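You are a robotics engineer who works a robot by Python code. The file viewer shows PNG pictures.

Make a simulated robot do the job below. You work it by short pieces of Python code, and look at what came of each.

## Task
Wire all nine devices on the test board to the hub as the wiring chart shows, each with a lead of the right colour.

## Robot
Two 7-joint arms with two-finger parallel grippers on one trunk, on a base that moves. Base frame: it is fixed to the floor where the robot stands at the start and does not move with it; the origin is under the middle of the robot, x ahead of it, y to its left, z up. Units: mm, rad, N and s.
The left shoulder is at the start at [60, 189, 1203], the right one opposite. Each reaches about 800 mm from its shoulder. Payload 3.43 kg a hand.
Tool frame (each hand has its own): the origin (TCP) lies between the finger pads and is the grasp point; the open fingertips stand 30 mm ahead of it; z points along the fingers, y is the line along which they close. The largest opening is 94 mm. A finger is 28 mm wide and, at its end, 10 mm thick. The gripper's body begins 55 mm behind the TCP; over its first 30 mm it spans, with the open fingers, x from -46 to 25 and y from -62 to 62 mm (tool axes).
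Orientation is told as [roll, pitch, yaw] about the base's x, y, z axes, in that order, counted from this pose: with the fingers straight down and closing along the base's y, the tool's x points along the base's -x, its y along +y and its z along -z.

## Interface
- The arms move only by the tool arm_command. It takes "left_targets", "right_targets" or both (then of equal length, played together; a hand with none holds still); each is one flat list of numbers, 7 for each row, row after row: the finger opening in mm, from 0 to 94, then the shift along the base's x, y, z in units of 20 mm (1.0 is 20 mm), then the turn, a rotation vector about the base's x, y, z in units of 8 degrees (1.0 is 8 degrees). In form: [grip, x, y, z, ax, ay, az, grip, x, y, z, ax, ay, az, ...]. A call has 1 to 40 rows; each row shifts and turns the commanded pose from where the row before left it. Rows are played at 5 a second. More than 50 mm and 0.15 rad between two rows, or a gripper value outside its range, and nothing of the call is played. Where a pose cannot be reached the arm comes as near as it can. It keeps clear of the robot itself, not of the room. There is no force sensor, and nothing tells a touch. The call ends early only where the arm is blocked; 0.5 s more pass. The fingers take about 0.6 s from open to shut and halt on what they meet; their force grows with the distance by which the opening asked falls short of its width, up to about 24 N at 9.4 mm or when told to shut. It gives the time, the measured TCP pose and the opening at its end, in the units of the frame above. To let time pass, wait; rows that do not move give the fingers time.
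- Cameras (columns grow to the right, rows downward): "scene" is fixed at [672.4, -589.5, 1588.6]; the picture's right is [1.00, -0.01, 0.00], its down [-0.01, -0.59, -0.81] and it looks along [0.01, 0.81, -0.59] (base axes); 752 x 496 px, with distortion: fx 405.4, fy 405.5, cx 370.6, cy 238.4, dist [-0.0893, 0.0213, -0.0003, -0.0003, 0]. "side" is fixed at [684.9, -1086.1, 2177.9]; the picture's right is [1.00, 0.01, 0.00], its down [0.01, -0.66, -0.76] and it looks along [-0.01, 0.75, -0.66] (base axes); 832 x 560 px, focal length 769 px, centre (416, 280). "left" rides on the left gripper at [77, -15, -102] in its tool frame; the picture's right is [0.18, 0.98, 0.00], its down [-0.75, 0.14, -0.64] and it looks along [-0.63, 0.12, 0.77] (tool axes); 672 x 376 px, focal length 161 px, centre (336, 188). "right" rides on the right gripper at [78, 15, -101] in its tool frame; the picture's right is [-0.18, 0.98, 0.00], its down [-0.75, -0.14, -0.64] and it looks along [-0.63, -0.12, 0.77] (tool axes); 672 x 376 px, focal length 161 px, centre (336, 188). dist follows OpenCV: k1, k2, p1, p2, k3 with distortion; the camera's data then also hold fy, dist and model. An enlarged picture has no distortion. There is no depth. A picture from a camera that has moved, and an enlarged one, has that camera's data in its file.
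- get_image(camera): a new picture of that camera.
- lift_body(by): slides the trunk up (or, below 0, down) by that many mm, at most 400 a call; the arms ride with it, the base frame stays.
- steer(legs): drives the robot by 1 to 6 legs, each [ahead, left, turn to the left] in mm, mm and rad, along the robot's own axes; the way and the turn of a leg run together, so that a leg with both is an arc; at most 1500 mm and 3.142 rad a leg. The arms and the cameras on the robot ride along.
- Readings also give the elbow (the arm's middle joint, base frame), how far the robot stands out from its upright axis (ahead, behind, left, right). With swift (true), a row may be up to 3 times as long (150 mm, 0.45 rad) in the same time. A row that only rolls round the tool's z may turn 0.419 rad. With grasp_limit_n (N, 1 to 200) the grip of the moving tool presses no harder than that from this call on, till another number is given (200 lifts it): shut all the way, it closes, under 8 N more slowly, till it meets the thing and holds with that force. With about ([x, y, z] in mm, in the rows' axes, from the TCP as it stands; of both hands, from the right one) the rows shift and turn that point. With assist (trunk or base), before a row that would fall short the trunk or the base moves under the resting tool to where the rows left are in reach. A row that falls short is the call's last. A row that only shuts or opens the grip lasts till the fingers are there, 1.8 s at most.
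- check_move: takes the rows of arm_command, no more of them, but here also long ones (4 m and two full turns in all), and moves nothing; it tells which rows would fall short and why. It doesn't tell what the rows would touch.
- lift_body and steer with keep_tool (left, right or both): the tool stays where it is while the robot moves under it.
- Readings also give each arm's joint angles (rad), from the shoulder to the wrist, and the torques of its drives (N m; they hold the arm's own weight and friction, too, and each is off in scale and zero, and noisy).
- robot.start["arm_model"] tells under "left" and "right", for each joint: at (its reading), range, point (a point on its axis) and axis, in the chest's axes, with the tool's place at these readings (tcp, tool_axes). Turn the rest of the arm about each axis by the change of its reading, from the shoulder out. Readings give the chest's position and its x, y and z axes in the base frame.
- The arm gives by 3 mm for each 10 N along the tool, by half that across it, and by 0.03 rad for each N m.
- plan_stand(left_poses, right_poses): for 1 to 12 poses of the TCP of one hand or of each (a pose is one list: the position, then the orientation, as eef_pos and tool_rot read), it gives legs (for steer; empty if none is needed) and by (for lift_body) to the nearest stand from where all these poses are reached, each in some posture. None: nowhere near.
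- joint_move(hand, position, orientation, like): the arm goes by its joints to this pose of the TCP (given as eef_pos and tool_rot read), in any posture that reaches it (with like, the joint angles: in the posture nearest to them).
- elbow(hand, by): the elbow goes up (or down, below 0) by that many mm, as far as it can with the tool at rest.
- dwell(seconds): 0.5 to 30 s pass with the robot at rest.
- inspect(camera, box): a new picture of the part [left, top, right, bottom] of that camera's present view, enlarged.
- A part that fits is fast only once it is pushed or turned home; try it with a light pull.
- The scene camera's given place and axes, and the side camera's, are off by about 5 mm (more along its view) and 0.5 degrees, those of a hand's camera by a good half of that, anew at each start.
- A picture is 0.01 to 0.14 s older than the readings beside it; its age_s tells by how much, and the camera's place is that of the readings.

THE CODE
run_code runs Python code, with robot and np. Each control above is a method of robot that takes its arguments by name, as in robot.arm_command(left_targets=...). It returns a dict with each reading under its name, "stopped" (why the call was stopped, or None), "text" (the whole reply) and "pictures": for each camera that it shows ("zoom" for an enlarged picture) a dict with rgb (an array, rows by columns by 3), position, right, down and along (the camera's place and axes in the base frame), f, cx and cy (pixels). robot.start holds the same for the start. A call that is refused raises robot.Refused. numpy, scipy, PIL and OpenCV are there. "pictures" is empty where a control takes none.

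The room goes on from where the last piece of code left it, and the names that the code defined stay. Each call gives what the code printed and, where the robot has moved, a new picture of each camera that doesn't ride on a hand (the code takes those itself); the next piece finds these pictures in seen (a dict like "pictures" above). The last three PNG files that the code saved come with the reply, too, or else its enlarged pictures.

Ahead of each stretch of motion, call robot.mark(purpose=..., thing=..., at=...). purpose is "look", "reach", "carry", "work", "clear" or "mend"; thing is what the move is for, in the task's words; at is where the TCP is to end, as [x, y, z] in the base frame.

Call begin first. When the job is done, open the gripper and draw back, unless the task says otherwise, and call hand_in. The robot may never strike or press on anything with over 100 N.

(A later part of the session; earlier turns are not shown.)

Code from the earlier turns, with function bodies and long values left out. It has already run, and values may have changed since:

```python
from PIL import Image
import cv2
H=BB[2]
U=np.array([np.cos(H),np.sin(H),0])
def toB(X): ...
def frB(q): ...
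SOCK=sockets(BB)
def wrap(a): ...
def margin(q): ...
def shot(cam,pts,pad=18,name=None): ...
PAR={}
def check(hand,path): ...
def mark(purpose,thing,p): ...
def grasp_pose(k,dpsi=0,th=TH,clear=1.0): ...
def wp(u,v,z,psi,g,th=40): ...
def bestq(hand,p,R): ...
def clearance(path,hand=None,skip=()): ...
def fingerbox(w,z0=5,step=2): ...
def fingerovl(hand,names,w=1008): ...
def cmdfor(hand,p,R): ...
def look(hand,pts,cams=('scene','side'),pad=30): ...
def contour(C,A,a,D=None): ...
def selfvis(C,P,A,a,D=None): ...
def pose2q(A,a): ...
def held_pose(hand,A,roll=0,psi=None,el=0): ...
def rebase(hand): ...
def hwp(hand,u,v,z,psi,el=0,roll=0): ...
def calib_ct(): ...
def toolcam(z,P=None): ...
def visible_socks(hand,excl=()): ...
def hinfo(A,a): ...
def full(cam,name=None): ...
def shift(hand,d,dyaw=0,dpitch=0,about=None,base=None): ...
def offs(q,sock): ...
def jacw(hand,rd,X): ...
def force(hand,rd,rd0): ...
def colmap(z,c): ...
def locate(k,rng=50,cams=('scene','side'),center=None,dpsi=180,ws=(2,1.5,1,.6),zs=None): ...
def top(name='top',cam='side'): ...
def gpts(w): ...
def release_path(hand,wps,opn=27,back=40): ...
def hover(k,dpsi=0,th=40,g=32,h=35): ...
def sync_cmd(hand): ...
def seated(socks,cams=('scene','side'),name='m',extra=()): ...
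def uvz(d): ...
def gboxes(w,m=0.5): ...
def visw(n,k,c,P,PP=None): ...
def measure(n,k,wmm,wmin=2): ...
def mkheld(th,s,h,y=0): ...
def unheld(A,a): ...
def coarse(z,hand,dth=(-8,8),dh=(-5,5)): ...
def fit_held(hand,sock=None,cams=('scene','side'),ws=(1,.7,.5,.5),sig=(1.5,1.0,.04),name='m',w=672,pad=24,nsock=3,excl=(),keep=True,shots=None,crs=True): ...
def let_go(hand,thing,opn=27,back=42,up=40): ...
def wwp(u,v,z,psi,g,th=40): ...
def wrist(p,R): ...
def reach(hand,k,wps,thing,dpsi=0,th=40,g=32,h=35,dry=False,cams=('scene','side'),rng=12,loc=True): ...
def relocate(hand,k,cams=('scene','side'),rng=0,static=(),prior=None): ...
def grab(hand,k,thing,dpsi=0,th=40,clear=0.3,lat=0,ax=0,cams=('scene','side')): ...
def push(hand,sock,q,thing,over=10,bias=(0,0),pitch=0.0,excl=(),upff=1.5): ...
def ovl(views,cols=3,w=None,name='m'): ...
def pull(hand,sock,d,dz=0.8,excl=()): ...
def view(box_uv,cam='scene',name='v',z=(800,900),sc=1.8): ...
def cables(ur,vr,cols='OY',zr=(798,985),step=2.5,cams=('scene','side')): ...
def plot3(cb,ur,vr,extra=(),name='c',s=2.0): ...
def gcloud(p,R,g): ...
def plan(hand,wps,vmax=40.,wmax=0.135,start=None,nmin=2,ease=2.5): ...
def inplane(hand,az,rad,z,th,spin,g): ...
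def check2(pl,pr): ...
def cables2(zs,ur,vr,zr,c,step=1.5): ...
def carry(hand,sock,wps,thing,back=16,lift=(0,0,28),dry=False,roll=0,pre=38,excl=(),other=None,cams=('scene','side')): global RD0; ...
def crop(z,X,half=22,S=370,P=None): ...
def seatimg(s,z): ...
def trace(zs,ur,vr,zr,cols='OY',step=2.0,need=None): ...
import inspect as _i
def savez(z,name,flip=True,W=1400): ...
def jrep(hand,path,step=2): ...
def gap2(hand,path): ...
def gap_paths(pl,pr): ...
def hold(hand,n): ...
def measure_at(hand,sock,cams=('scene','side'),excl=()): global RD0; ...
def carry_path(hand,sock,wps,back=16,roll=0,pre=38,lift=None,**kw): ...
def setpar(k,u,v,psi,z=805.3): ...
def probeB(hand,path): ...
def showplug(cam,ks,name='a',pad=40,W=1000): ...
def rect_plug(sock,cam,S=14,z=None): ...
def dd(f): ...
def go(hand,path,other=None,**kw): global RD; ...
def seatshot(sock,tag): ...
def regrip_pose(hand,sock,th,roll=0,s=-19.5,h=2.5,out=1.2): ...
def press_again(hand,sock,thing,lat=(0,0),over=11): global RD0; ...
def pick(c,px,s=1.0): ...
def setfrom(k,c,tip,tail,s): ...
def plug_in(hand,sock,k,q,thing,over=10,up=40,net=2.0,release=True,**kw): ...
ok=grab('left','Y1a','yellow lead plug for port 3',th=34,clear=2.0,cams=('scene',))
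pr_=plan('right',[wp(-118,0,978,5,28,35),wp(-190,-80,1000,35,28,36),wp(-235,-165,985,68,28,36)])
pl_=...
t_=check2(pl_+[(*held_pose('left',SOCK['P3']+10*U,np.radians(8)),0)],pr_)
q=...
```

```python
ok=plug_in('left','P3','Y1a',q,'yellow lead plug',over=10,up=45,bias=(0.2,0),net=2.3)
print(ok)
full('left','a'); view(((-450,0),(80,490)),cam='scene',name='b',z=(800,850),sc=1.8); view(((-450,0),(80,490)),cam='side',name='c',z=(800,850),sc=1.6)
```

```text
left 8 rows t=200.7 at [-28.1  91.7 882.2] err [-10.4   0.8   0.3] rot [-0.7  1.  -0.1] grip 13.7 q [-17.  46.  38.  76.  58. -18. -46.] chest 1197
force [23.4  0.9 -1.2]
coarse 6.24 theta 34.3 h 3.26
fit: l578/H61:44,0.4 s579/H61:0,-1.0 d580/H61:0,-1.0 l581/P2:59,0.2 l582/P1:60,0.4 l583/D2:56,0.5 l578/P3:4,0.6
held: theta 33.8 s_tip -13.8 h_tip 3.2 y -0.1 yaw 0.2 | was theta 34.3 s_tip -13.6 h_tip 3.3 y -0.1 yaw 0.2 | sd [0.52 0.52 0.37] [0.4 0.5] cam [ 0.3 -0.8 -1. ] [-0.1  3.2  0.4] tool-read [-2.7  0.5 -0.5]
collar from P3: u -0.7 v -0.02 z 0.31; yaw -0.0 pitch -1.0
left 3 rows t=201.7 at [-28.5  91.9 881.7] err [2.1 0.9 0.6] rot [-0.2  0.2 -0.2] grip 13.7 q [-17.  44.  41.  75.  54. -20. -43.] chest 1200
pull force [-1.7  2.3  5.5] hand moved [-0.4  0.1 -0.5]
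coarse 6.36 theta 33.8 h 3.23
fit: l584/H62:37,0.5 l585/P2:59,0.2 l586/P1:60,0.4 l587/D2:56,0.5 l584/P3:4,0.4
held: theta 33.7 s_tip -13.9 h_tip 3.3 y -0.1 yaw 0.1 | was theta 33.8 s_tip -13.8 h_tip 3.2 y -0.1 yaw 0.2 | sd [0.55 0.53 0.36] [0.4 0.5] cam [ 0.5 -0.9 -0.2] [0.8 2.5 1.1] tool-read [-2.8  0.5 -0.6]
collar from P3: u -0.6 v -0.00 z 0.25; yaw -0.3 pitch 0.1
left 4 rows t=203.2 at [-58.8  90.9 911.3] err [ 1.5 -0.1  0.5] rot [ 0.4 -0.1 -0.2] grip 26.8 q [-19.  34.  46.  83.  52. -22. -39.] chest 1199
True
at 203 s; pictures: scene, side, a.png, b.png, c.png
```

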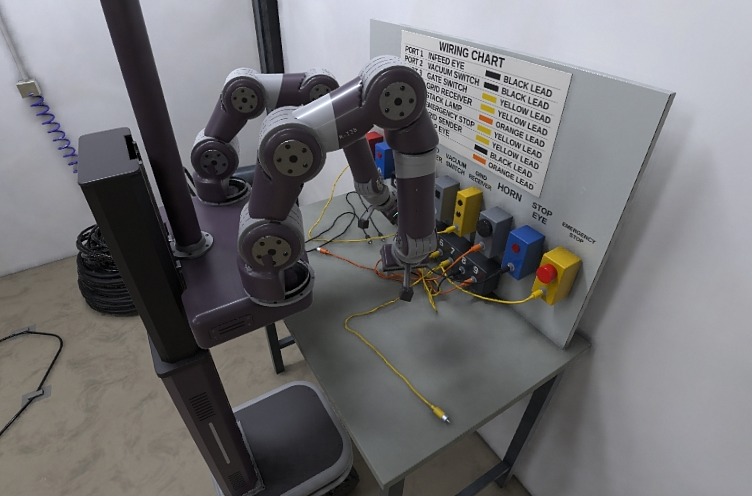

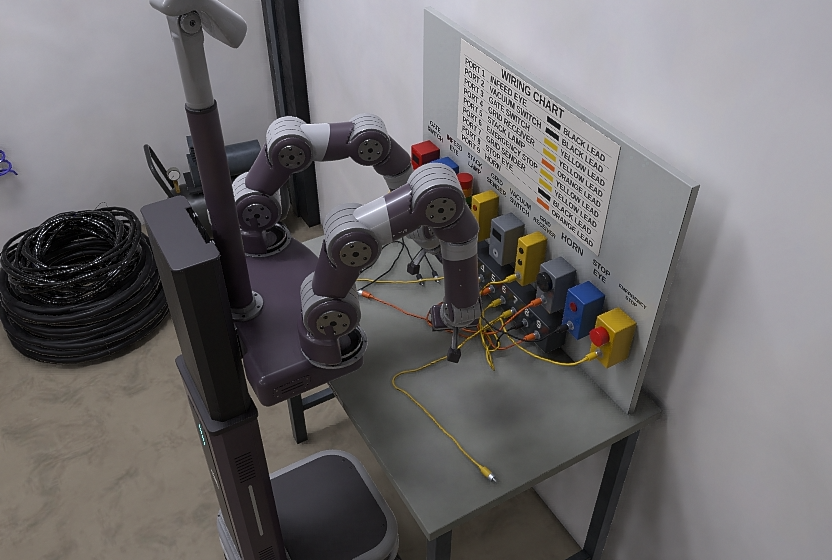

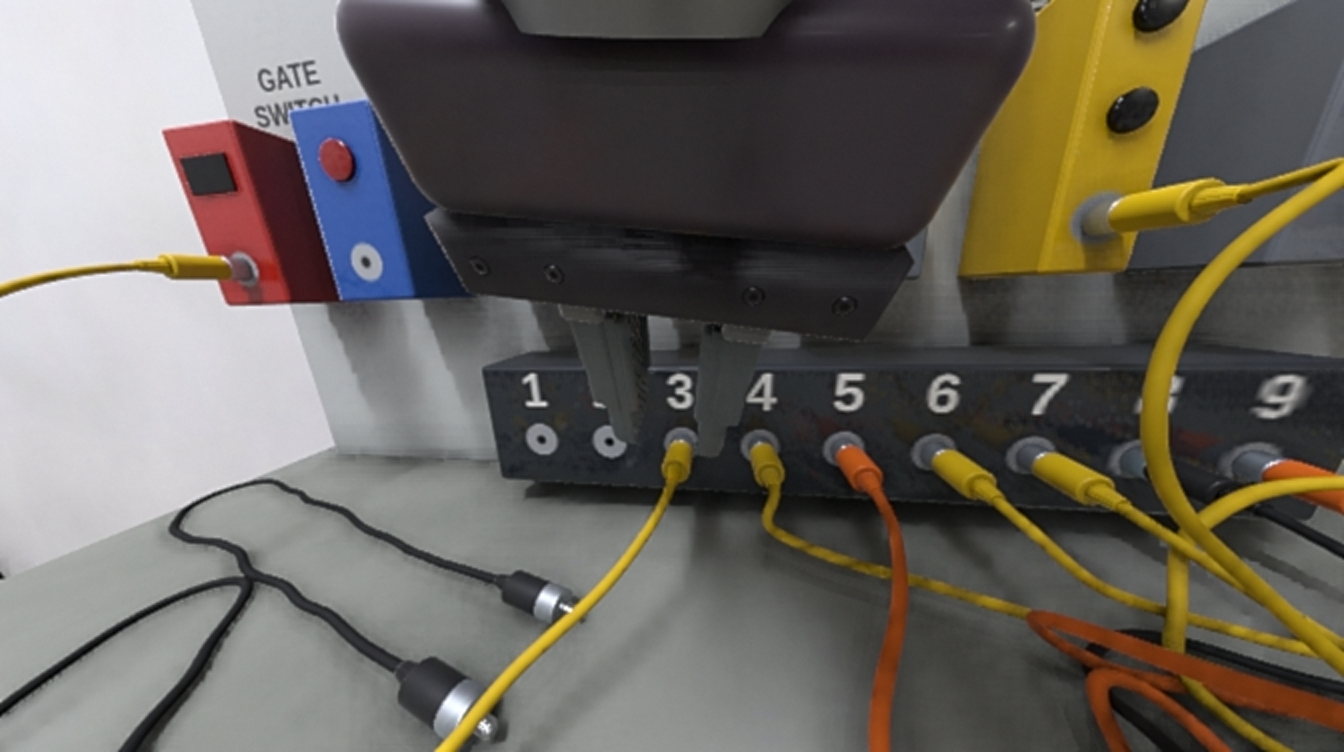

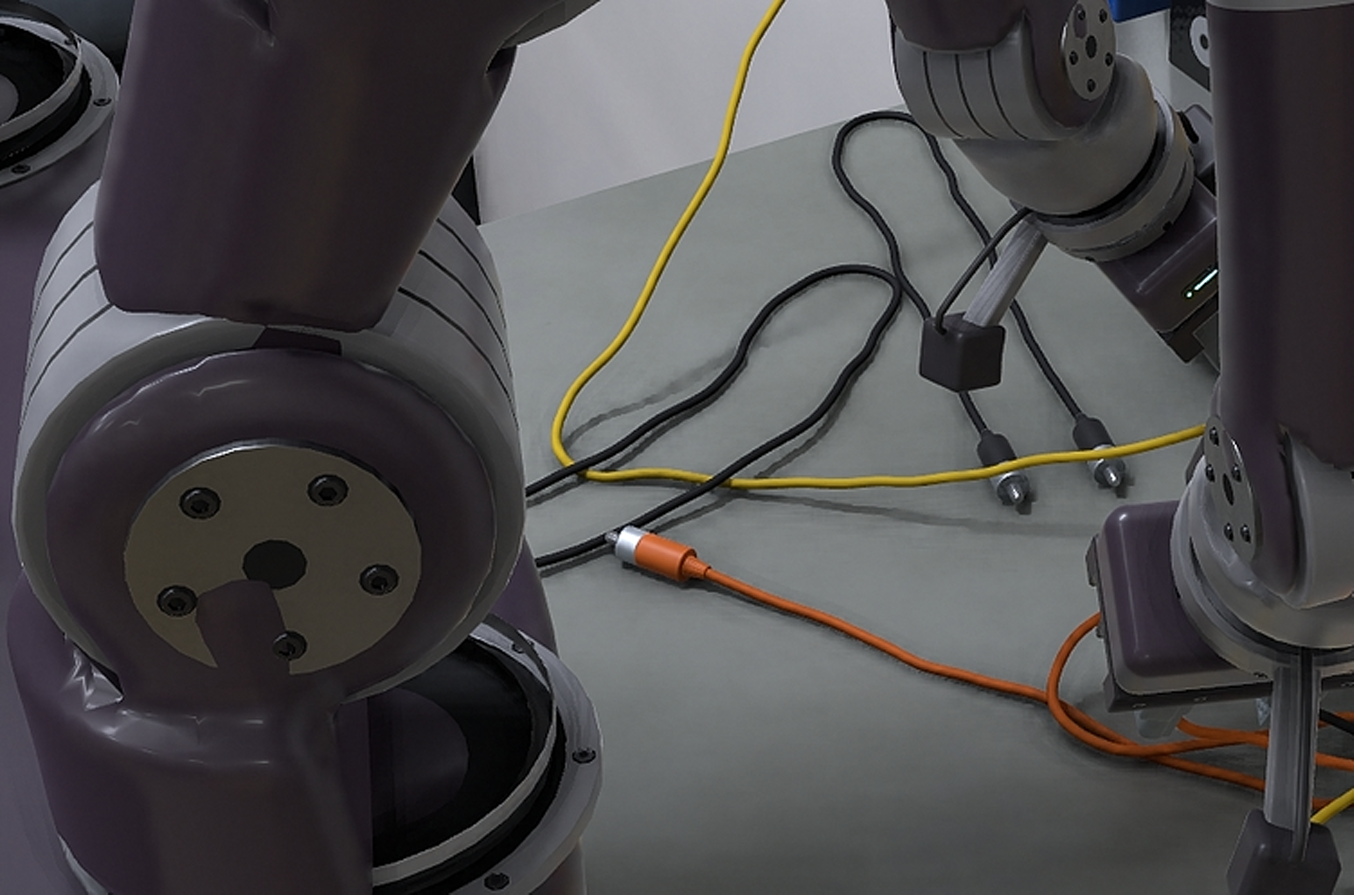

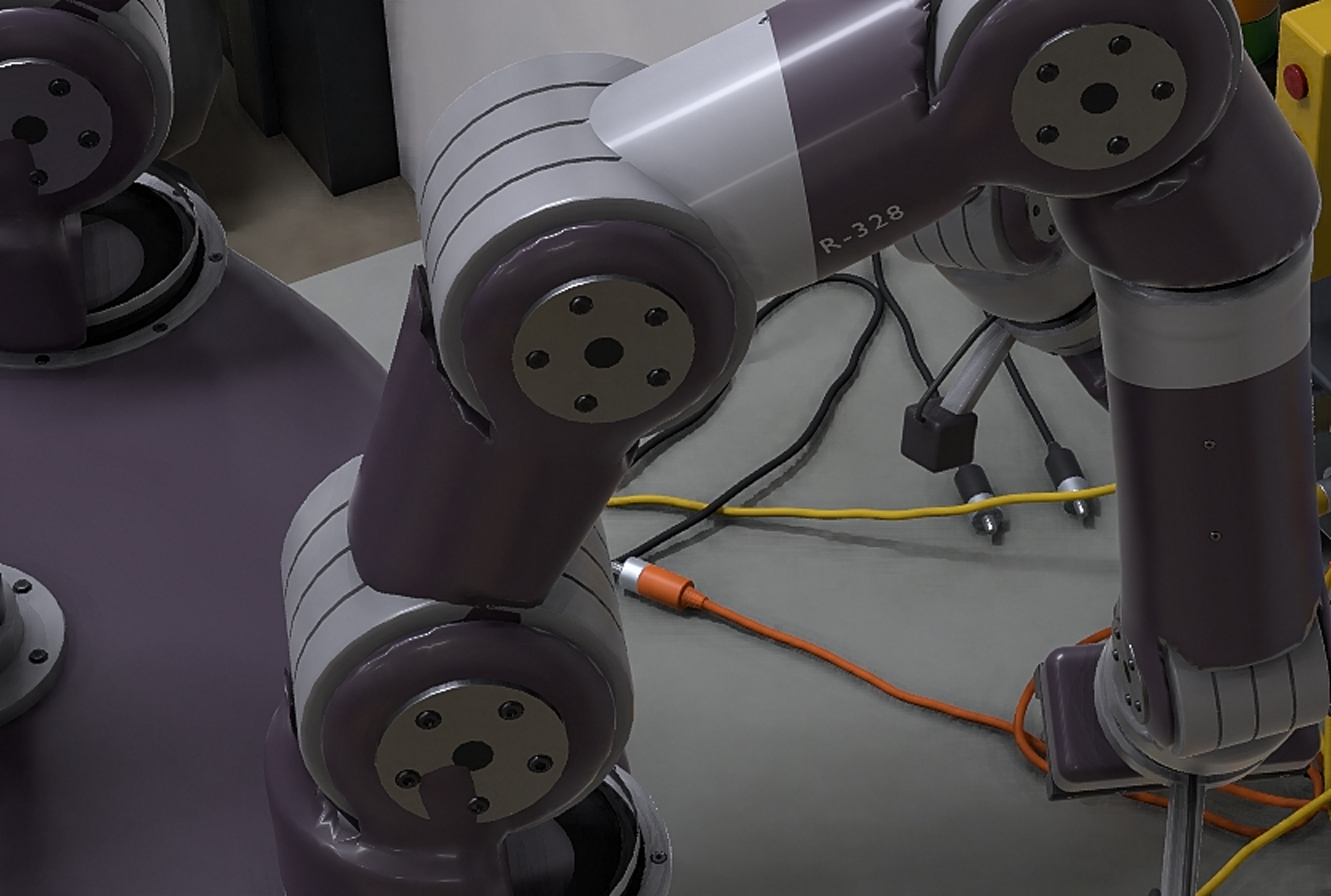

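```python
z,c=showplug('left',['B2a','B2b'],pad=20)
for dps in (12,18):
  for th_ in (28,32):
    pg,Rg=grasp_pose('B2b',np.radians(dps),np.radians(th_),2)[:2]; hv=hover('B2b',dps,th_,28)
    print(dps,th_,np.round(np.degrees(bestq('left',pg,Rg))),np.round(wrist(pg,Rg)),clearance([(pg,Rg,28),hv]))
hv=hover('B2b',16,32,28)
pl_=plan('left',[wp(-95,115,935,-30,28,34),wp(-98,160,915,-70,28,33),hv],vmax=30)
jrep('left',pl_); print(clearance(pl_,'left')); print(probeB('left',pl_))
```

```text
12 28 [  10.   67.   19.   66. -138.  -43.   42.] [ -66.  270. 1014.] finger-table 2@0; body-dev3 13@1; body-hub 16@0; body-dev2 17@0; finger-hub 38@0; of 2
12 32 [  12.   70.   16.   66. -135.  -47.   39.] [ -65.  284. 1007.] finger-table 2@0; body-dev3 13@1; body-hub 16@0; body-dev2 17@0; finger-hub 38@0; of 2
18 28 [  10.   65.   22.   68. -133.  -40.   43.] [ -76.  270. 1014.] finger-table 2@0; body-dev3 17@1; body-hub 19@0; body-dev2 26@1; finger-hub 39@0; of 2
18 32 [  12.   67.   20.   67. -130.  -43.   39.] [ -77.  284. 1007.] finger-table 2@0; body-dev3 18@1; body-hub 20@0; body-dev2 24@1; finger-hub 39@0; of 2
0 tcp [-62.  92. 912.] wr [-178.   73. 1081.] cam [-184.   75.  951.] [-18.  36.  41.  87.  45. -22. -33.]
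2 tcp [-79. 100. 925.] wr [-193.  113. 1094.] cam [-200.  108.  965.] [-13.  33.  38.  97.   8. -22. -10.]
4 tcp [-93. 111. 934.] wr [-197.  161. 1104.] cam [-209.  151.  976.] [ -5.  28.  41.  98. -31. -23.  10.]
6 tcp [-96. 127. 933.] wr [-184.  200. 1104.] cam [-198.  193.  975.] [  2.  30.  41.  96. -62. -25.  22.]
8 tcp [-98. 143. 927.] wr [-163.  236. 1098.] cam [-180.  233.  969.] [  8.  32.  42.  88. -91. -29.  34.]
10 tcp [-98. 159. 916.] wr [-138.  263. 1088.] cam [-155.  265.  960.] [  11.   37.   41.   80. -113.  -36.   39.]
12 tcp [-82. 171. 885.] wr [ -95.  280. 1058.] cam [-111.  288.  930.] [  12.   52.   29.   73. -128.  -42.   40.]
14 tcp [-70. 175. 867.] wr [ -73.  284. 1041.] cam [-88. 294. 912.] [  12.   62.   20.   71. -133.  -45.   40.]
14 tcp [-70. 175. 867.] wr [ -73.  284. 1041.] cam [-88. 294. 912.] [  12.   62.   20.   71. -133.  -45.   40.]
body-dev3 17@14; body-hub 21@14; body-dev2 22@14; finger-plugP3 23@0; finger-plugP4 27@0; of 15
['ok', 'ok']
at 203 s; pictures: scene, side, a.png
```

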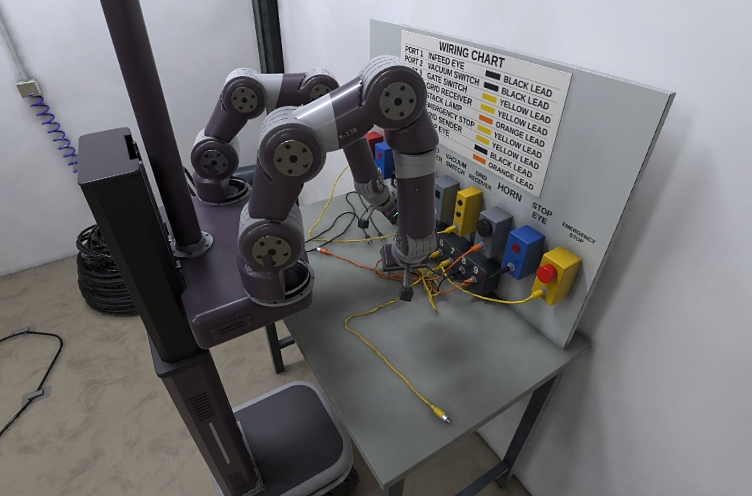

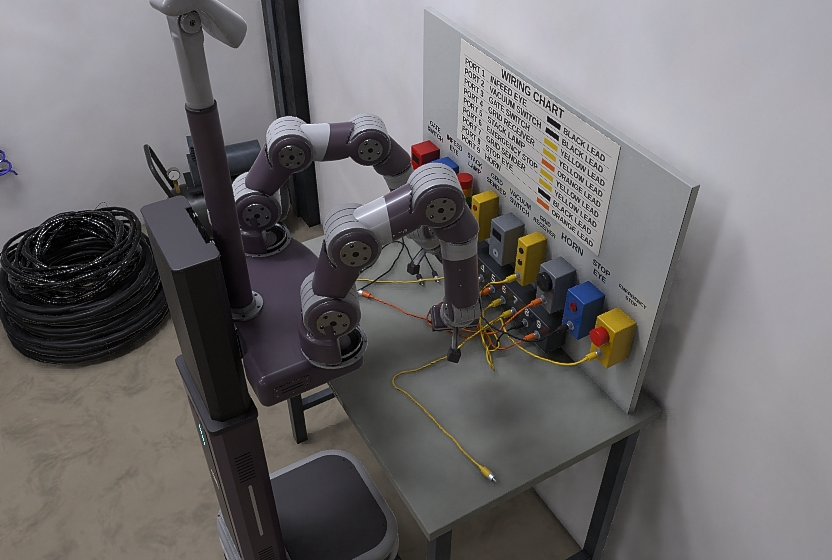

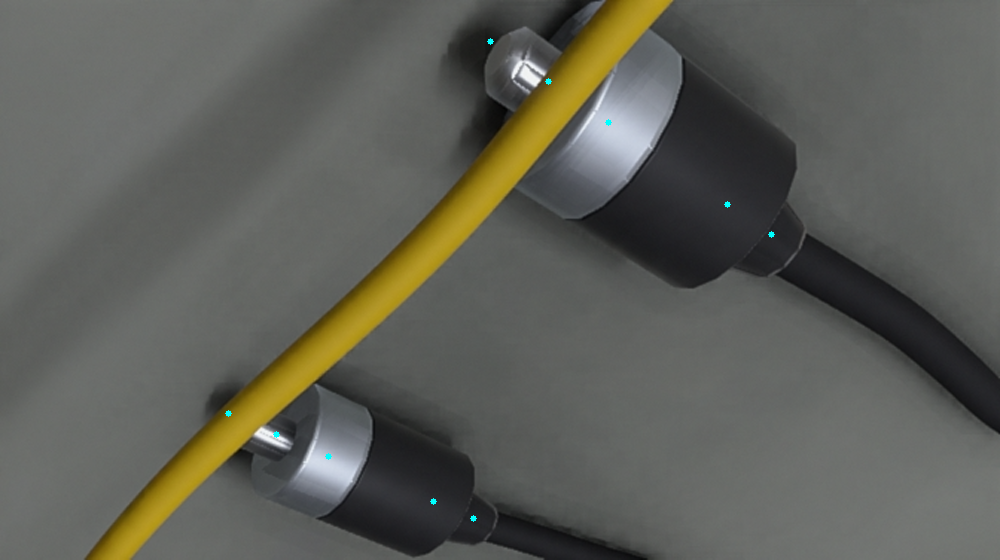

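```python
hv=hover('B2b',19,32,28)
pl_=plan('left',[wp(-95,115,935,-30,28,34),wp(-98,160,915,-68,28,33),hv],vmax=30)
print(clearance(pl_,'left')); t_=check('left',pl_); print(t_)
mark('reach','black lead plug for the infeed eye',hv[0])
go('left',pl_)
relocate('left','B2b',cams=()); full('left','a')
```

```text
body-dev3 18@13; finger-plugP3 23@0; body-hub 24@13; body-dev2 25@13; finger-plugP4 27@0; of 14
every row is in reach
left 14 rows t=207.0 at [-70.2 175.  868.3] err [ 0.  -0.4  1.6] rot [-0.2  0.1  0.1] grip 28.0 q [  12.   61.   20.   73. -130.  -43.   40.] chest 1199
fit: l591/B2b_491:74,0.7
 -> B2b [-75.3 142.4 805.3] [-105.2    0.2] vs before [ 0.4 -2.3 -0.1] cam [-0.3 -0.7  0.4] track [ 0.4 -0.2  2.8]
at 207 s; pictures: scene, side, m.png, a.png
```

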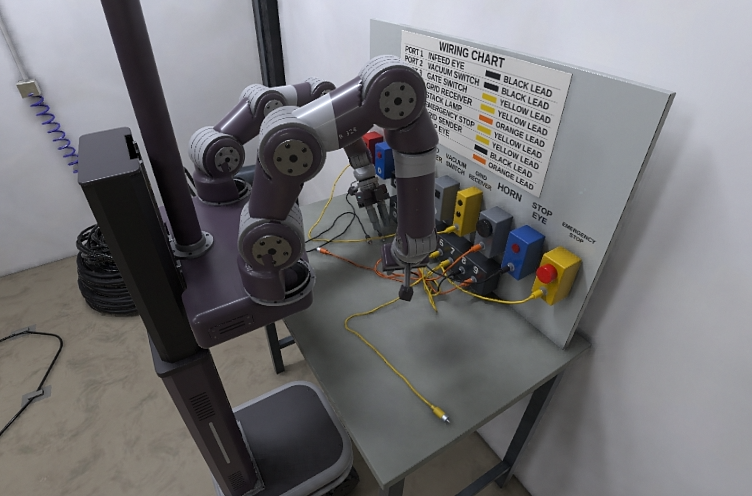

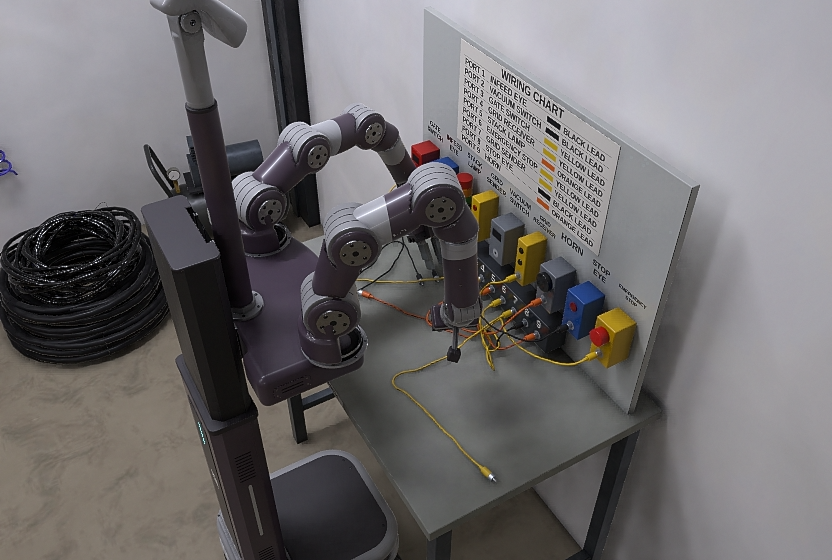

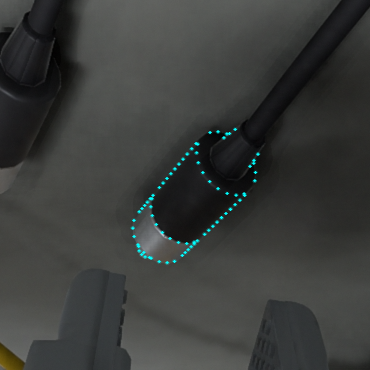

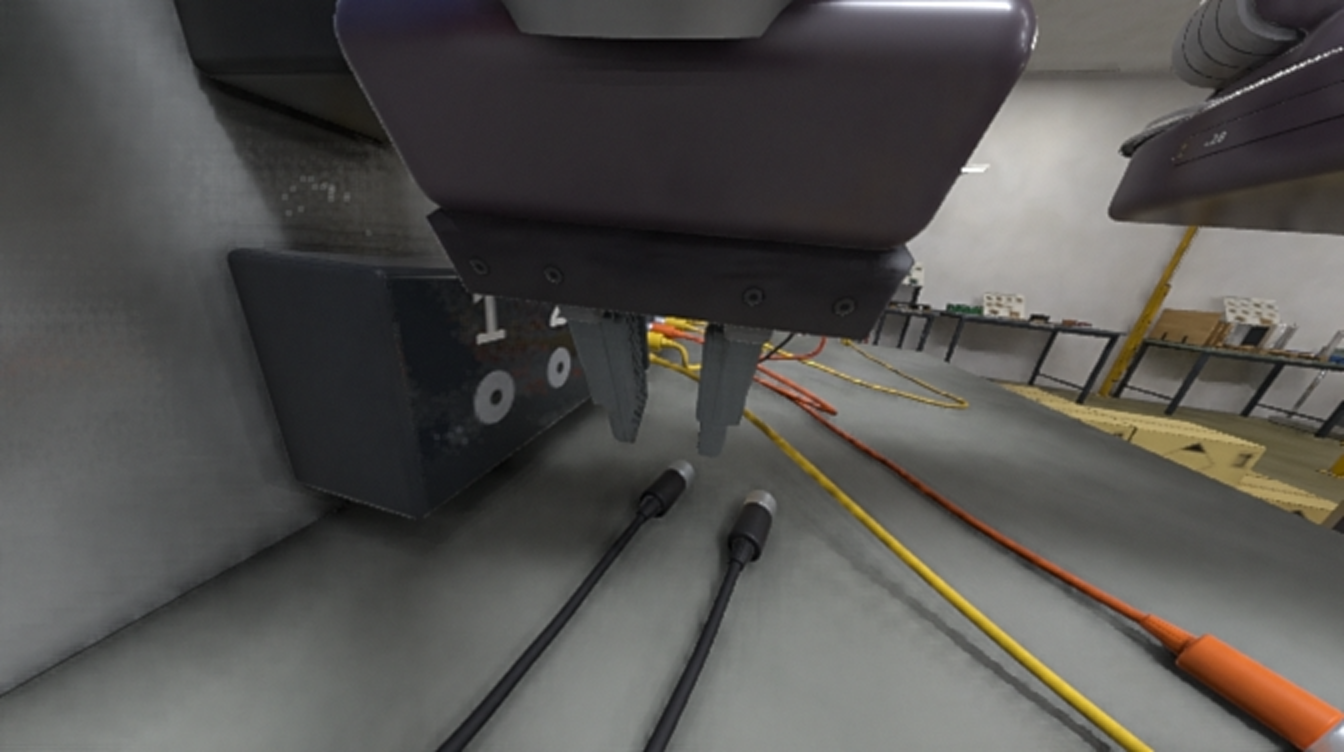

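```python
ok=grab('left','B2b','black lead plug for the infeed eye',dpsi=19,th=32,clear=2.0,ax=-1.2,cams=())
print(ok)
path=carry_path('left','D2',[hwp('left',-88,185,880,-68),hwp('left',-85,255,950,-28)],lift=(-6,4,28))
jrep('left',path); print(clearance(path,'left')); print(probeB('left',path+[(*held_pose('left',SOCK['D2']+10*U,0),0)]))
```

```text
left 5 rows t=208.6 at [-70.2 173.9 832.7] err [-0.3 -0.4  2.8] rot [0.  0.1 0. ] grip 13.7 q [  12.   67.   20.   68. -129.  -42.   38.] chest 1200
coarse 5.37 theta 30.7 h 3.26
fit: l593/H63:30,0.9
held: theta 31.3 s_tip -17.8 h_tip 3.1 y -0.0 yaw -0.1 | was theta 31.7 s_tip -17.6 h_tip 2.3 y 0.0 yaw 0.0 | sd [0.84 0.84 0.84] [0.5 0.8] cam [0.2 0.1 1.5] [-0.   0.1  0. ] tool-read [-0.5  1.4  0.4]
True
0 tcp [-71. 175. 837.] wr [ -79.  283. 1011.] cam [-94. 293. 883.] [  12.   65.   22.   67. -130.  -43.   39.]
2 tcp [-88. 194. 884.] wr [-107.  299. 1059.] cam [-123.  308.  931.] [  15.   53.   26.   77. -127.  -41.   38.]
4 tcp [-102.  220.  914.] wr [-146.  317. 1089.] cam [-164.  322.  961.] [  19.   41.   35.   82. -118.  -36.   39.]
6 tcp [-109.  242.  943.] wr [-176.  325. 1118.] cam [-195.  325.  990.] [  22.   34.   34.   92. -107.  -31.   39.]
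8 tcp [-114.  261.  968.] wr [-199.  325. 1143.] cam [-218.  320. 1015.] [ 23.  26.  36.  97. -96. -27.  41.]
10 tcp [-113.  276.  984.] wr [-211.  316. 1159.] cam [-228.  307. 1031.] [ 23.  22.  36. 102. -81. -22.  41.]
12 tcp [-98. 288. 996.] wr [-204.  302. 1171.] cam [-218.  289. 1043.] [ 20.  25.  27. 107. -60. -16.  35.]
14 tcp [ -57.  294. 1001.] wr [-163.  294. 1176.] cam [-176.  279. 1048.] [ 17.  24.  35.  93. -75.  -9.  61.]
15 tcp [ -49.  294. 1001.] wr [-156.  294. 1176.] cam [-168.  279. 1048.] [ 16.  27.  30.  95. -74.  -9.  60.]
finger-table 6@0; finger-dev2 19@15; body-hub 21@0; body-dev3 22@0; body-dev2 31@0; of 16
['ok', 'ok']
at 209 s; pictures: scene, side, g.png
```

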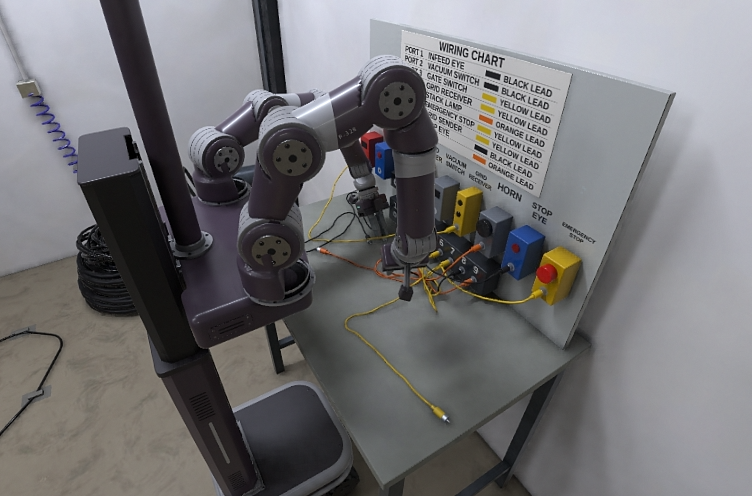

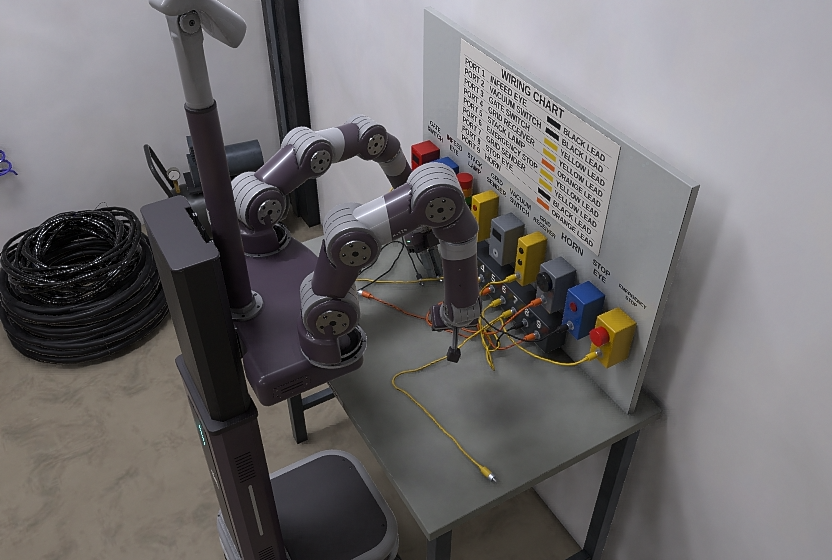

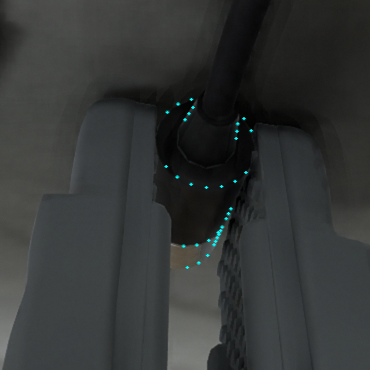

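```python
path=carry_path('left','D2',[hwp('left',-88,185,880,-68),hwp('left',-85,255,950,-28,0,-5)],lift=(-6,4,28),roll=-10)
jrep('left',path,5); print(clearance(path[1:],'left')); t_=probeB('left',path+[(*held_pose('left',SOCK['D2']+10*U,np.radians(-10)),0)]); print(t_)
if t_==['ok','ok']:
    mark('carry','black lead plug into the infeed eye',held_pose('left',SOCK['D2'],np.radians(-10))[0])
    go('left',path)
    q=measure_at('left','D2'); full('left','a')
```

```text
0 tcp [-71. 175. 837.] wr [ -79.  283. 1011.] cam [-94. 293. 883.] [  12.   65.   22.   67. -130.  -43.   39.]
5 tcp [-106.  232.  929.] wr [-160.  323. 1105.] cam [-180.  325.  977.] [  21.   36.   37.   85. -115.  -34.   42.]
10 tcp [-112.  279.  984.] wr [-204.  336. 1158.] cam [-226.  314. 1033.] [ 25.  24.  35.  99. -96. -26.  56.]
15 tcp [ -49.  299. 1000.] wr [-156.  329. 1173.] cam [-168.  292. 1049.] [ 21.  28.  33.  90. -98. -19.  85.]
15 tcp [ -49.  299. 1000.] wr [-156.  329. 1173.] cam [-168.  292. 1049.] [ 21.  28.  33.  90. -98. -19.  85.]
finger-dev2 19@14; body-dev3 25@0; finger-table 28@0; body-hub 28@0; body-dev2 32@0; of 15
['ok', 'ok']
left 16 rows t=212.1 at [ -49.7  298.3 1000.8] err [-0.4 -0.6  0.6] rot [ 0.1 -0.  -0.1] grip 13.7 q [ 21.  34.  19. 100. -89. -19.  75.] chest 1199
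coarse 6.63 theta 31.3 h 3.15
fit: l594/H64:34,0.5 s595/H64:27,0.3 d596/H64:2,1.1 l597/D3:60,0.4 l598/D4:60,0.3 l599/P1:60,0.4 l594/D2:6,0.5
held: theta 31.4 s_tip -17.9 h_tip 3.2 y -0.1 yaw -0.1 | was theta 31.3 s_tip -17.8 h_tip 3.1 y -0.0 yaw -0.1 | sd [0.3  0.27 0.32] [0.4 0.6] cam [ 0.6 -1.2 -0.5] [2.4 0.2 0.4] tool-read [-2.4  0.9  1. ]
collar from D2: u -18.6 v 0.20 z 1.61; yaw -0.3 pitch 0.1
track [-2.8  0.4  1.5]
at 213 s; pictures: scene, side, m.png, a.png
```

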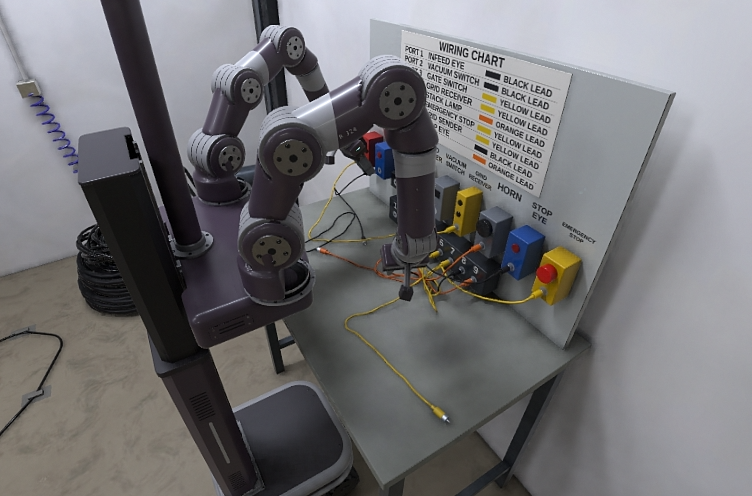

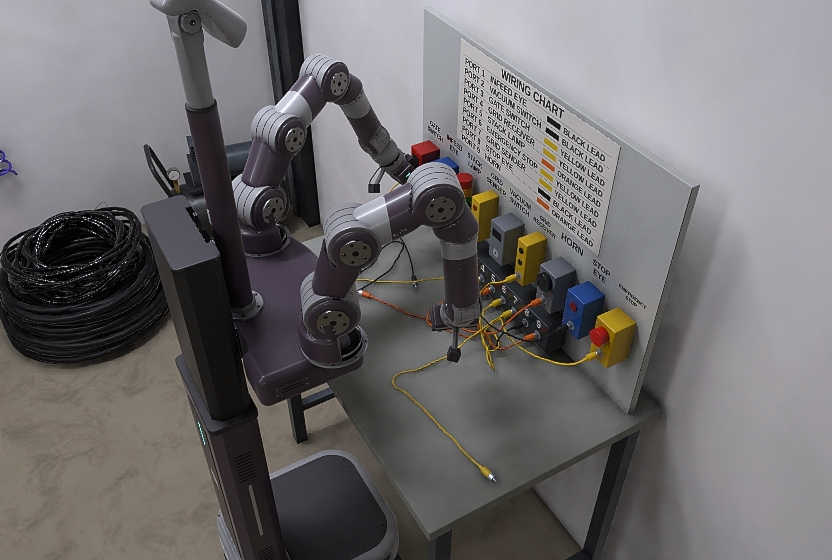

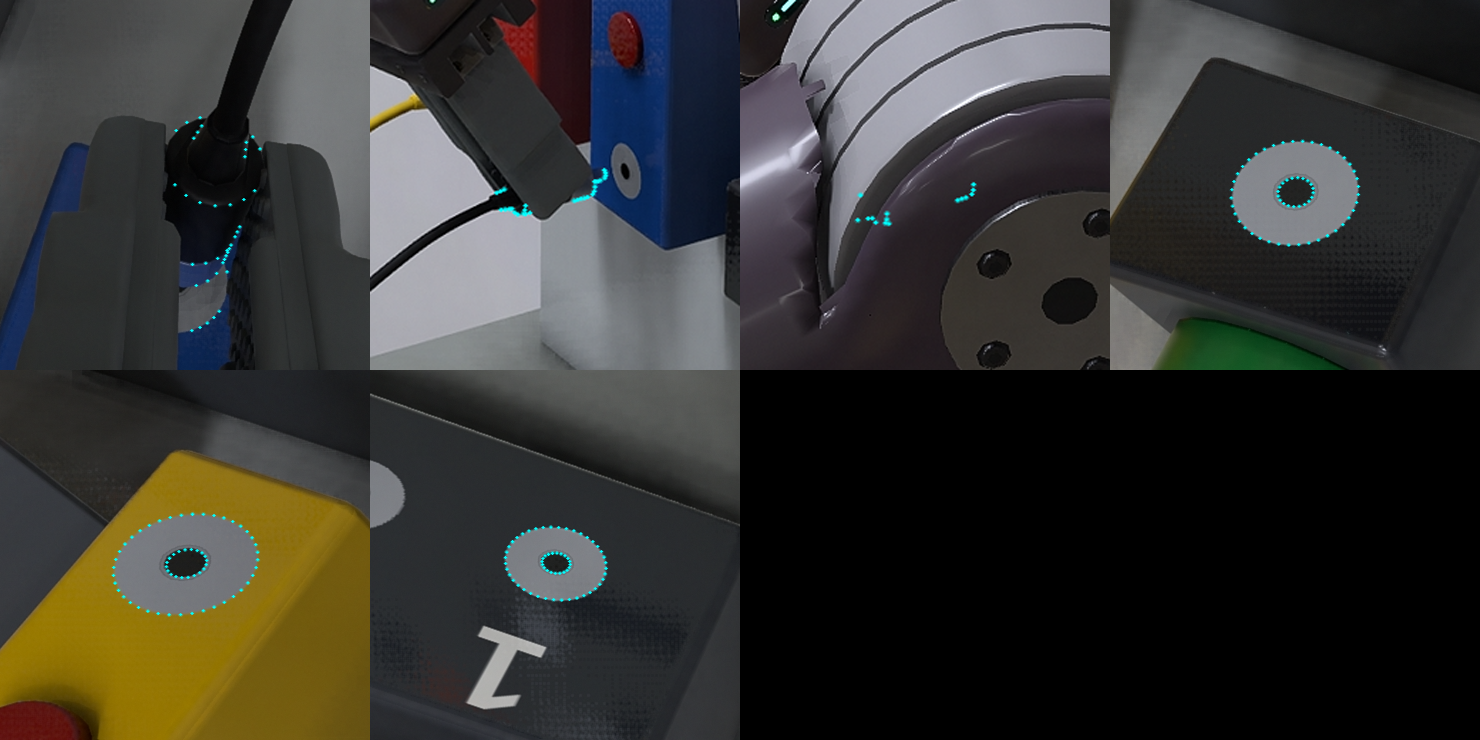

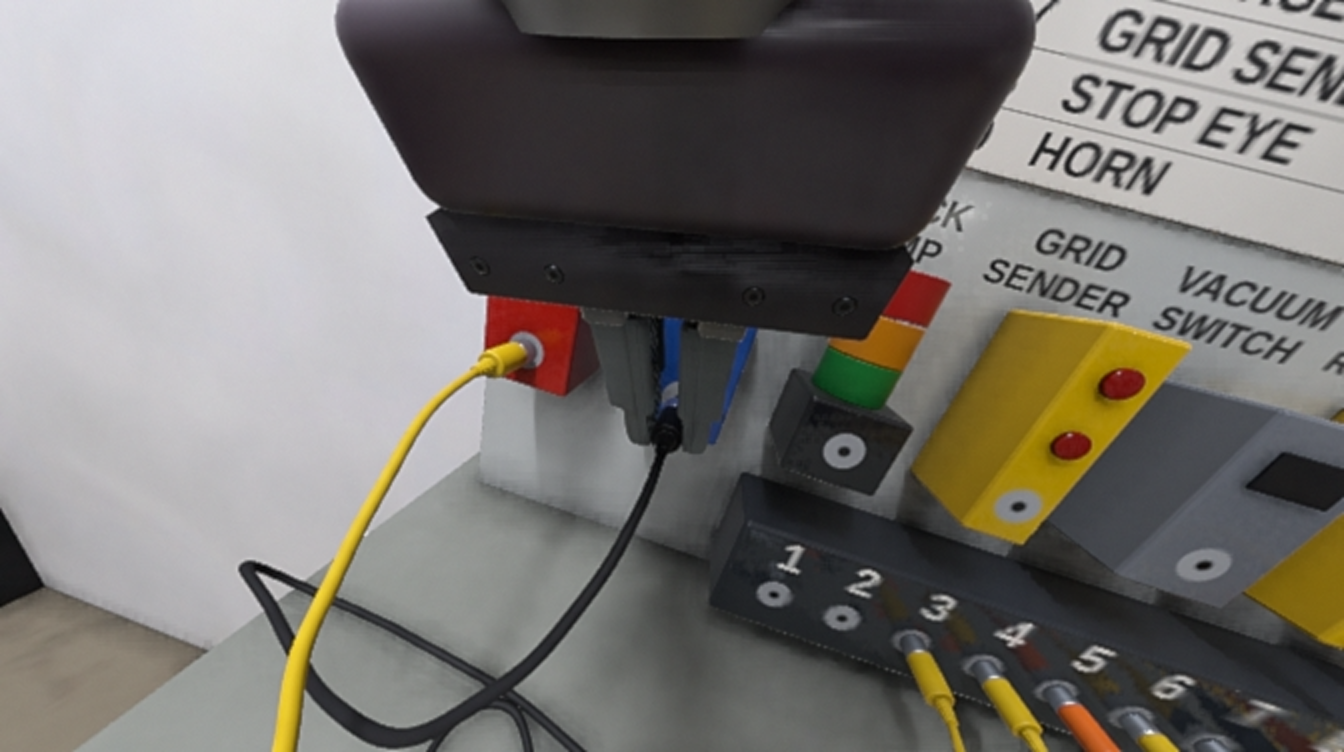

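```python
ok=plug_in('left','D2','B2b',q,'black lead plug',over=9.5,up=40,net=2.3)
print(ok)
full('left','a'); view(((-350,0),(100,490)),cam='scene',name='b',z=(800,980),sc=1.8)
Image.fromarray(np.vstack([seatshot(s,'') for s in ('D2',)])).save('c.png')
```

```text
left 8 rows t=214.5 at [-29.4 297.9 999.5] err [-8.2 -0.6  0. ] rot [-0.2  0.6 -0.2] grip 13.7 q [ 19.  41.  11.  98. -99. -18.  87.] chest 1199
force [19.1  0.3 -1.3]
coarse 6.63 theta 31.4 h 3.16
fit: l600/H65:33,0.9 s601/H65:21,0.5 d602/H65:1,1.5 l603/D3:60,0.5 l604/D4:60,0.4 l605/P1:60,0.5 l600/D2:4,0.3
held: theta 31.5 s_tip -17.9 h_tip 3.1 y 0.1 yaw 0.1 | was theta 31.4 s_tip -17.9 h_tip 3.2 y -0.1 yaw -0.1 | sd [0.37 0.31 0.39] [0.4 0.6] cam [ 1.6 -0.5 -0.1] [0.9 0.1 1.9] tool-read [-2.9  1.   1. ]
collar from D2: u 0.6 v 0.14 z -0.26; yaw 0.1 pitch -1.1
left 3 rows t=215.5 at [-30.7 296.8 999.5] err [ 2.3 -1.7  0.8] rot [ 0.3 -0.3 -0.1] grip 13.7 q [ 20.  38.  15.  98. -93. -18.  80.] chest 1200
pull force [-2.9  1.  -0.6] hand moved [-1.3 -1.1  0. ]
coarse 6.64 theta 31.5 h 3.13
fit: l606/H66:33,0.8 l607/D3:60,0.5 l608/D4:60,0.4 l609/P1:60,0.4 l606/D2:4,0.3
held: theta 31.4 s_tip -18.0 h_tip 3.2 y 0.0 yaw 0.1 | was theta 31.5 s_tip -17.9 h_tip 3.1 y 0.1 yaw 0.1 | sd [0.62 0.42 0.45] [0.4 0.7] cam [ 0.9  0.7 -0.3] [ 0.3 -0.9  1.7] tool-read [-2.4  2.   0.3]
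collar from D2: u 0.5 v 0.11 z -0.32; yaw 0.2 pitch 0.1
left 4 rows t=217.2 at [ -65.2  297.3 1025.5] err [-0.  -1.2 -0.2] rot [ 0.   0.1 -0.1] grip 26.7 q [ 21.  32.  13. 108. -92. -19.  78.] chest 1200
True
at 217 s; pictures: scene, side, a.png, b.png, c.png
```

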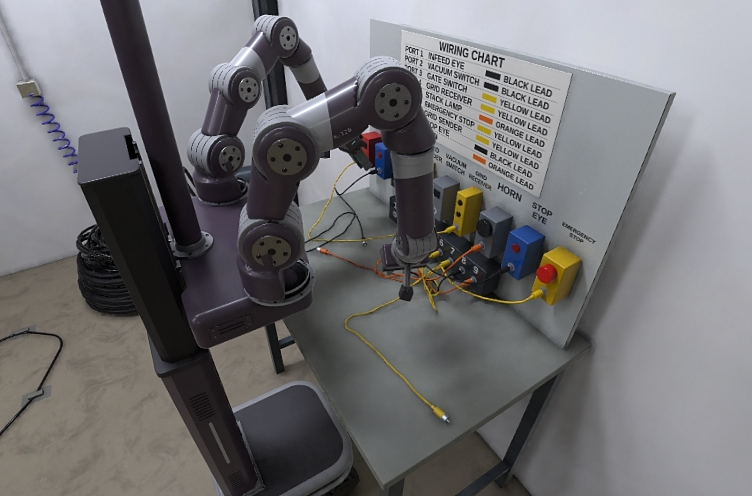

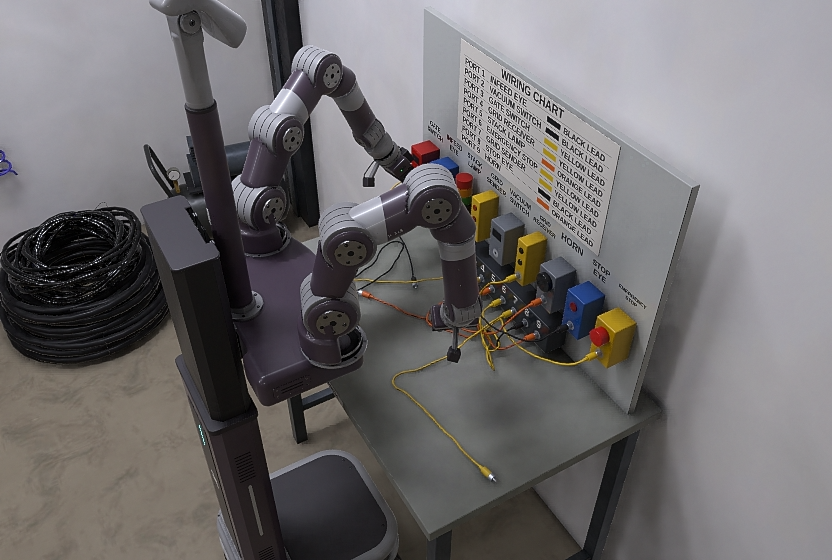

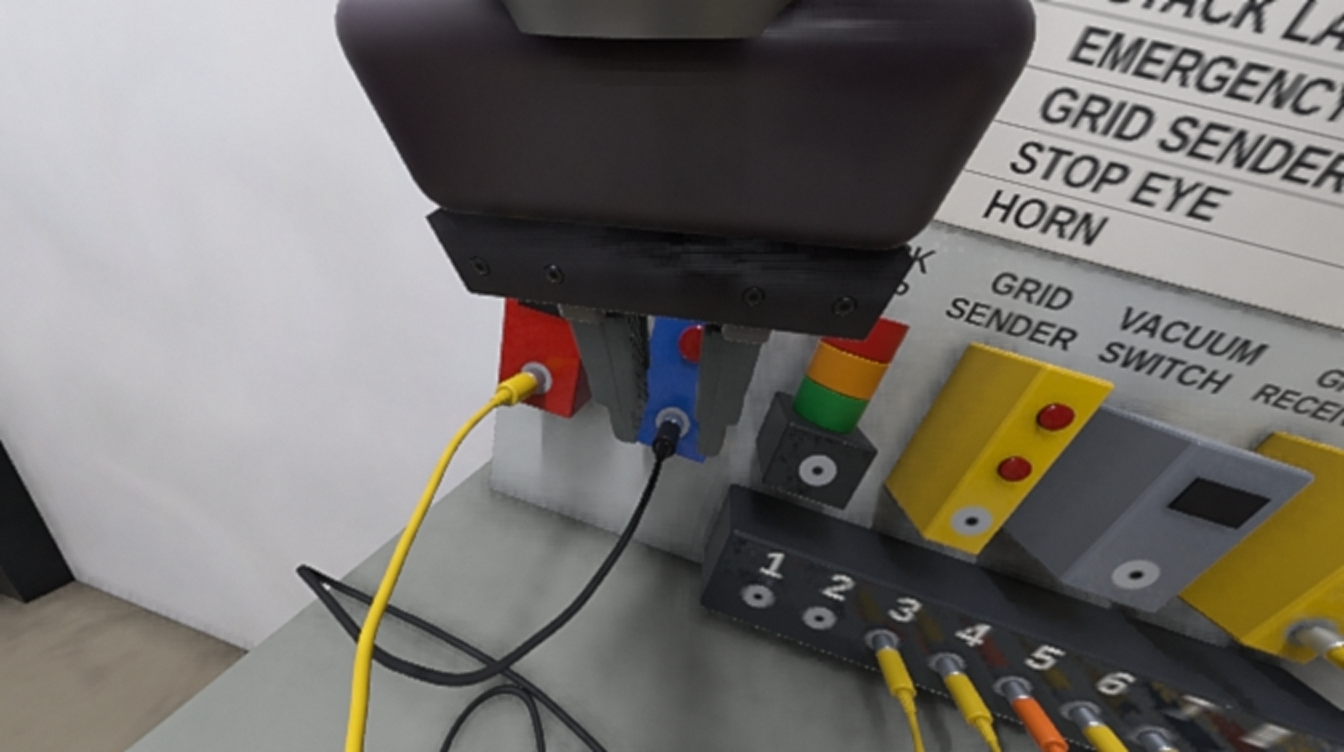

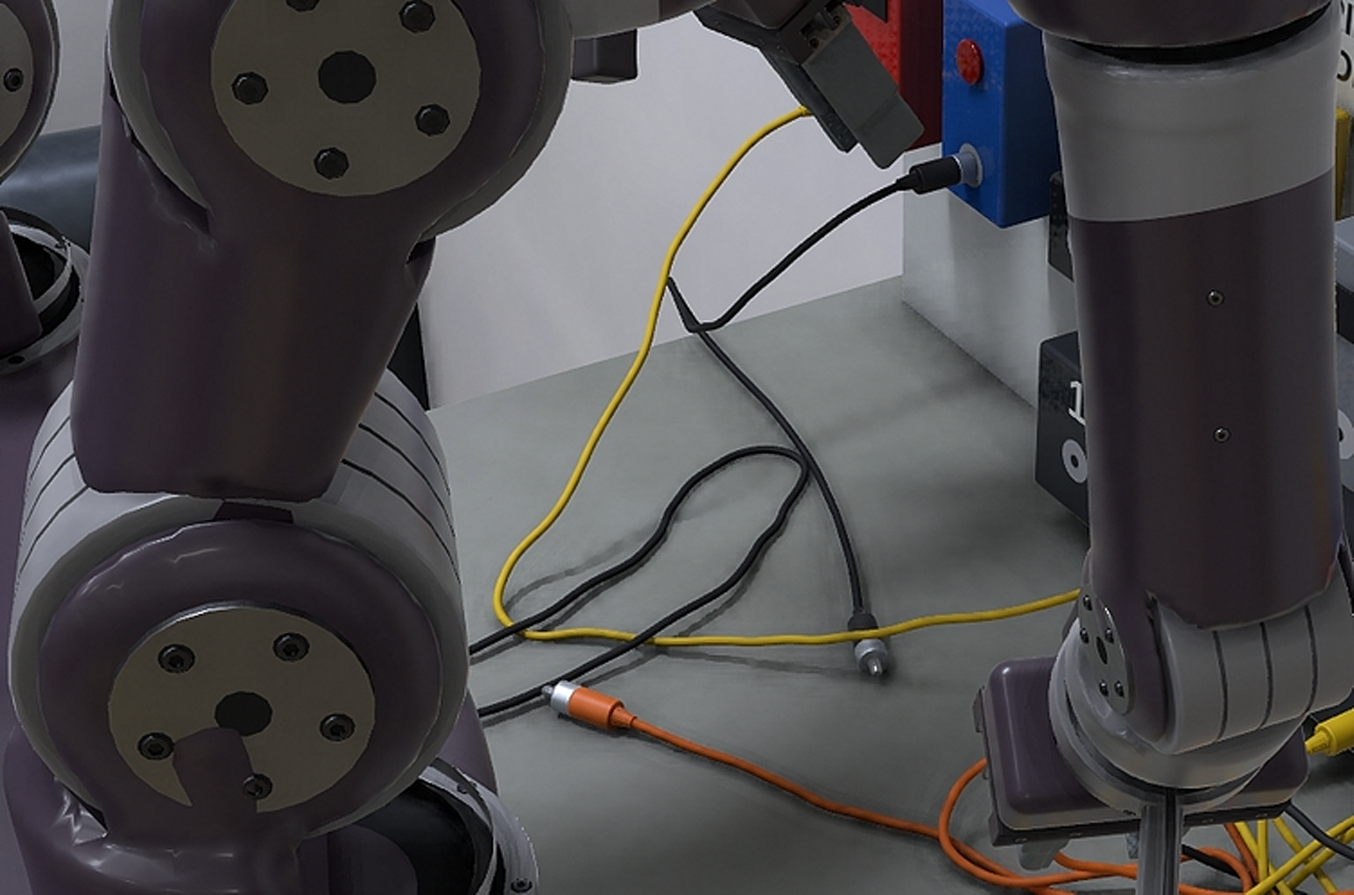

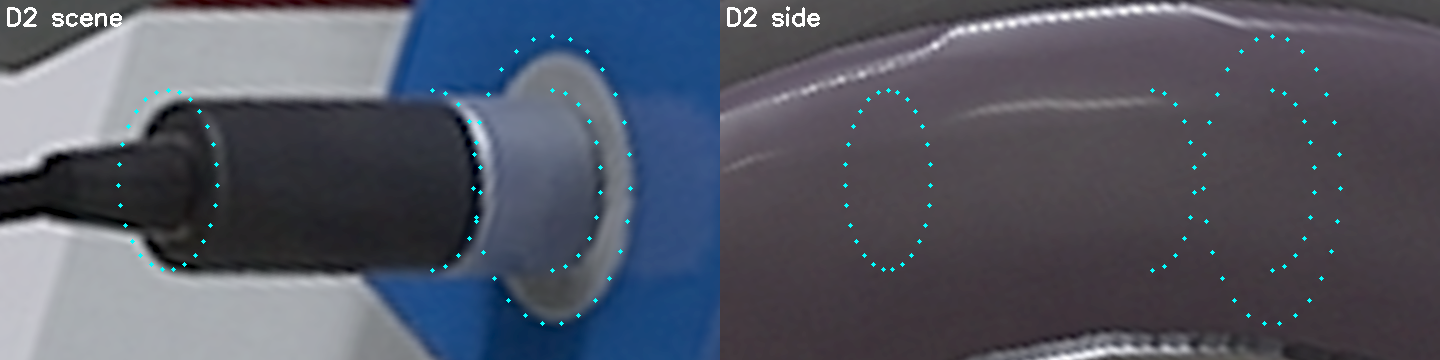

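```python
locate('B2a',rng=25,dpsi=30)
print(np.round(toB(PAR['B2a'][:3]),1),np.degrees([wrap(PAR['B2a'][3]-H),PAR['B2a'][4]]).round(1))
showplug('scene',['B2a'],pad=22,name='a',W=900); showplug('side',['B2a'],pad=22,name='b',W=900)
zA=shot('scene',np.array([frB(np.array(x)) for x in ((-330,130,800),(0,300,980),(-200,500,850),(0,130,800))]),pad=6)
zB=robot.inspect(camera='left',box=[330,0,672,200])['pictures']['zoom']
zB=shot('left',np.array([frB(np.array(x)) for x in ((-160,200,800),(0,294,972),(-160,500,850),(0,392,980))]),pad=20)
Image.fromarray(np.vstack([cv2.resize(zA['rgb'],(1128,744),interpolation=cv2.INTER_CUBIC),cv2.resize(zB['rgb'],(1128,631),interpolation=cv2.INTER_CUBIC)])).save('c.png')
```

```text
fit: s613/B2a_514:58,0.9
B2a score 14.1 [-137.1  159.7  805.7] [-109.6    0.9] moved 18.9
[-137.1  159.7  805.7] [-109.6    0.9]
at 217 s; pictures: a.png, b.png, c.png
```

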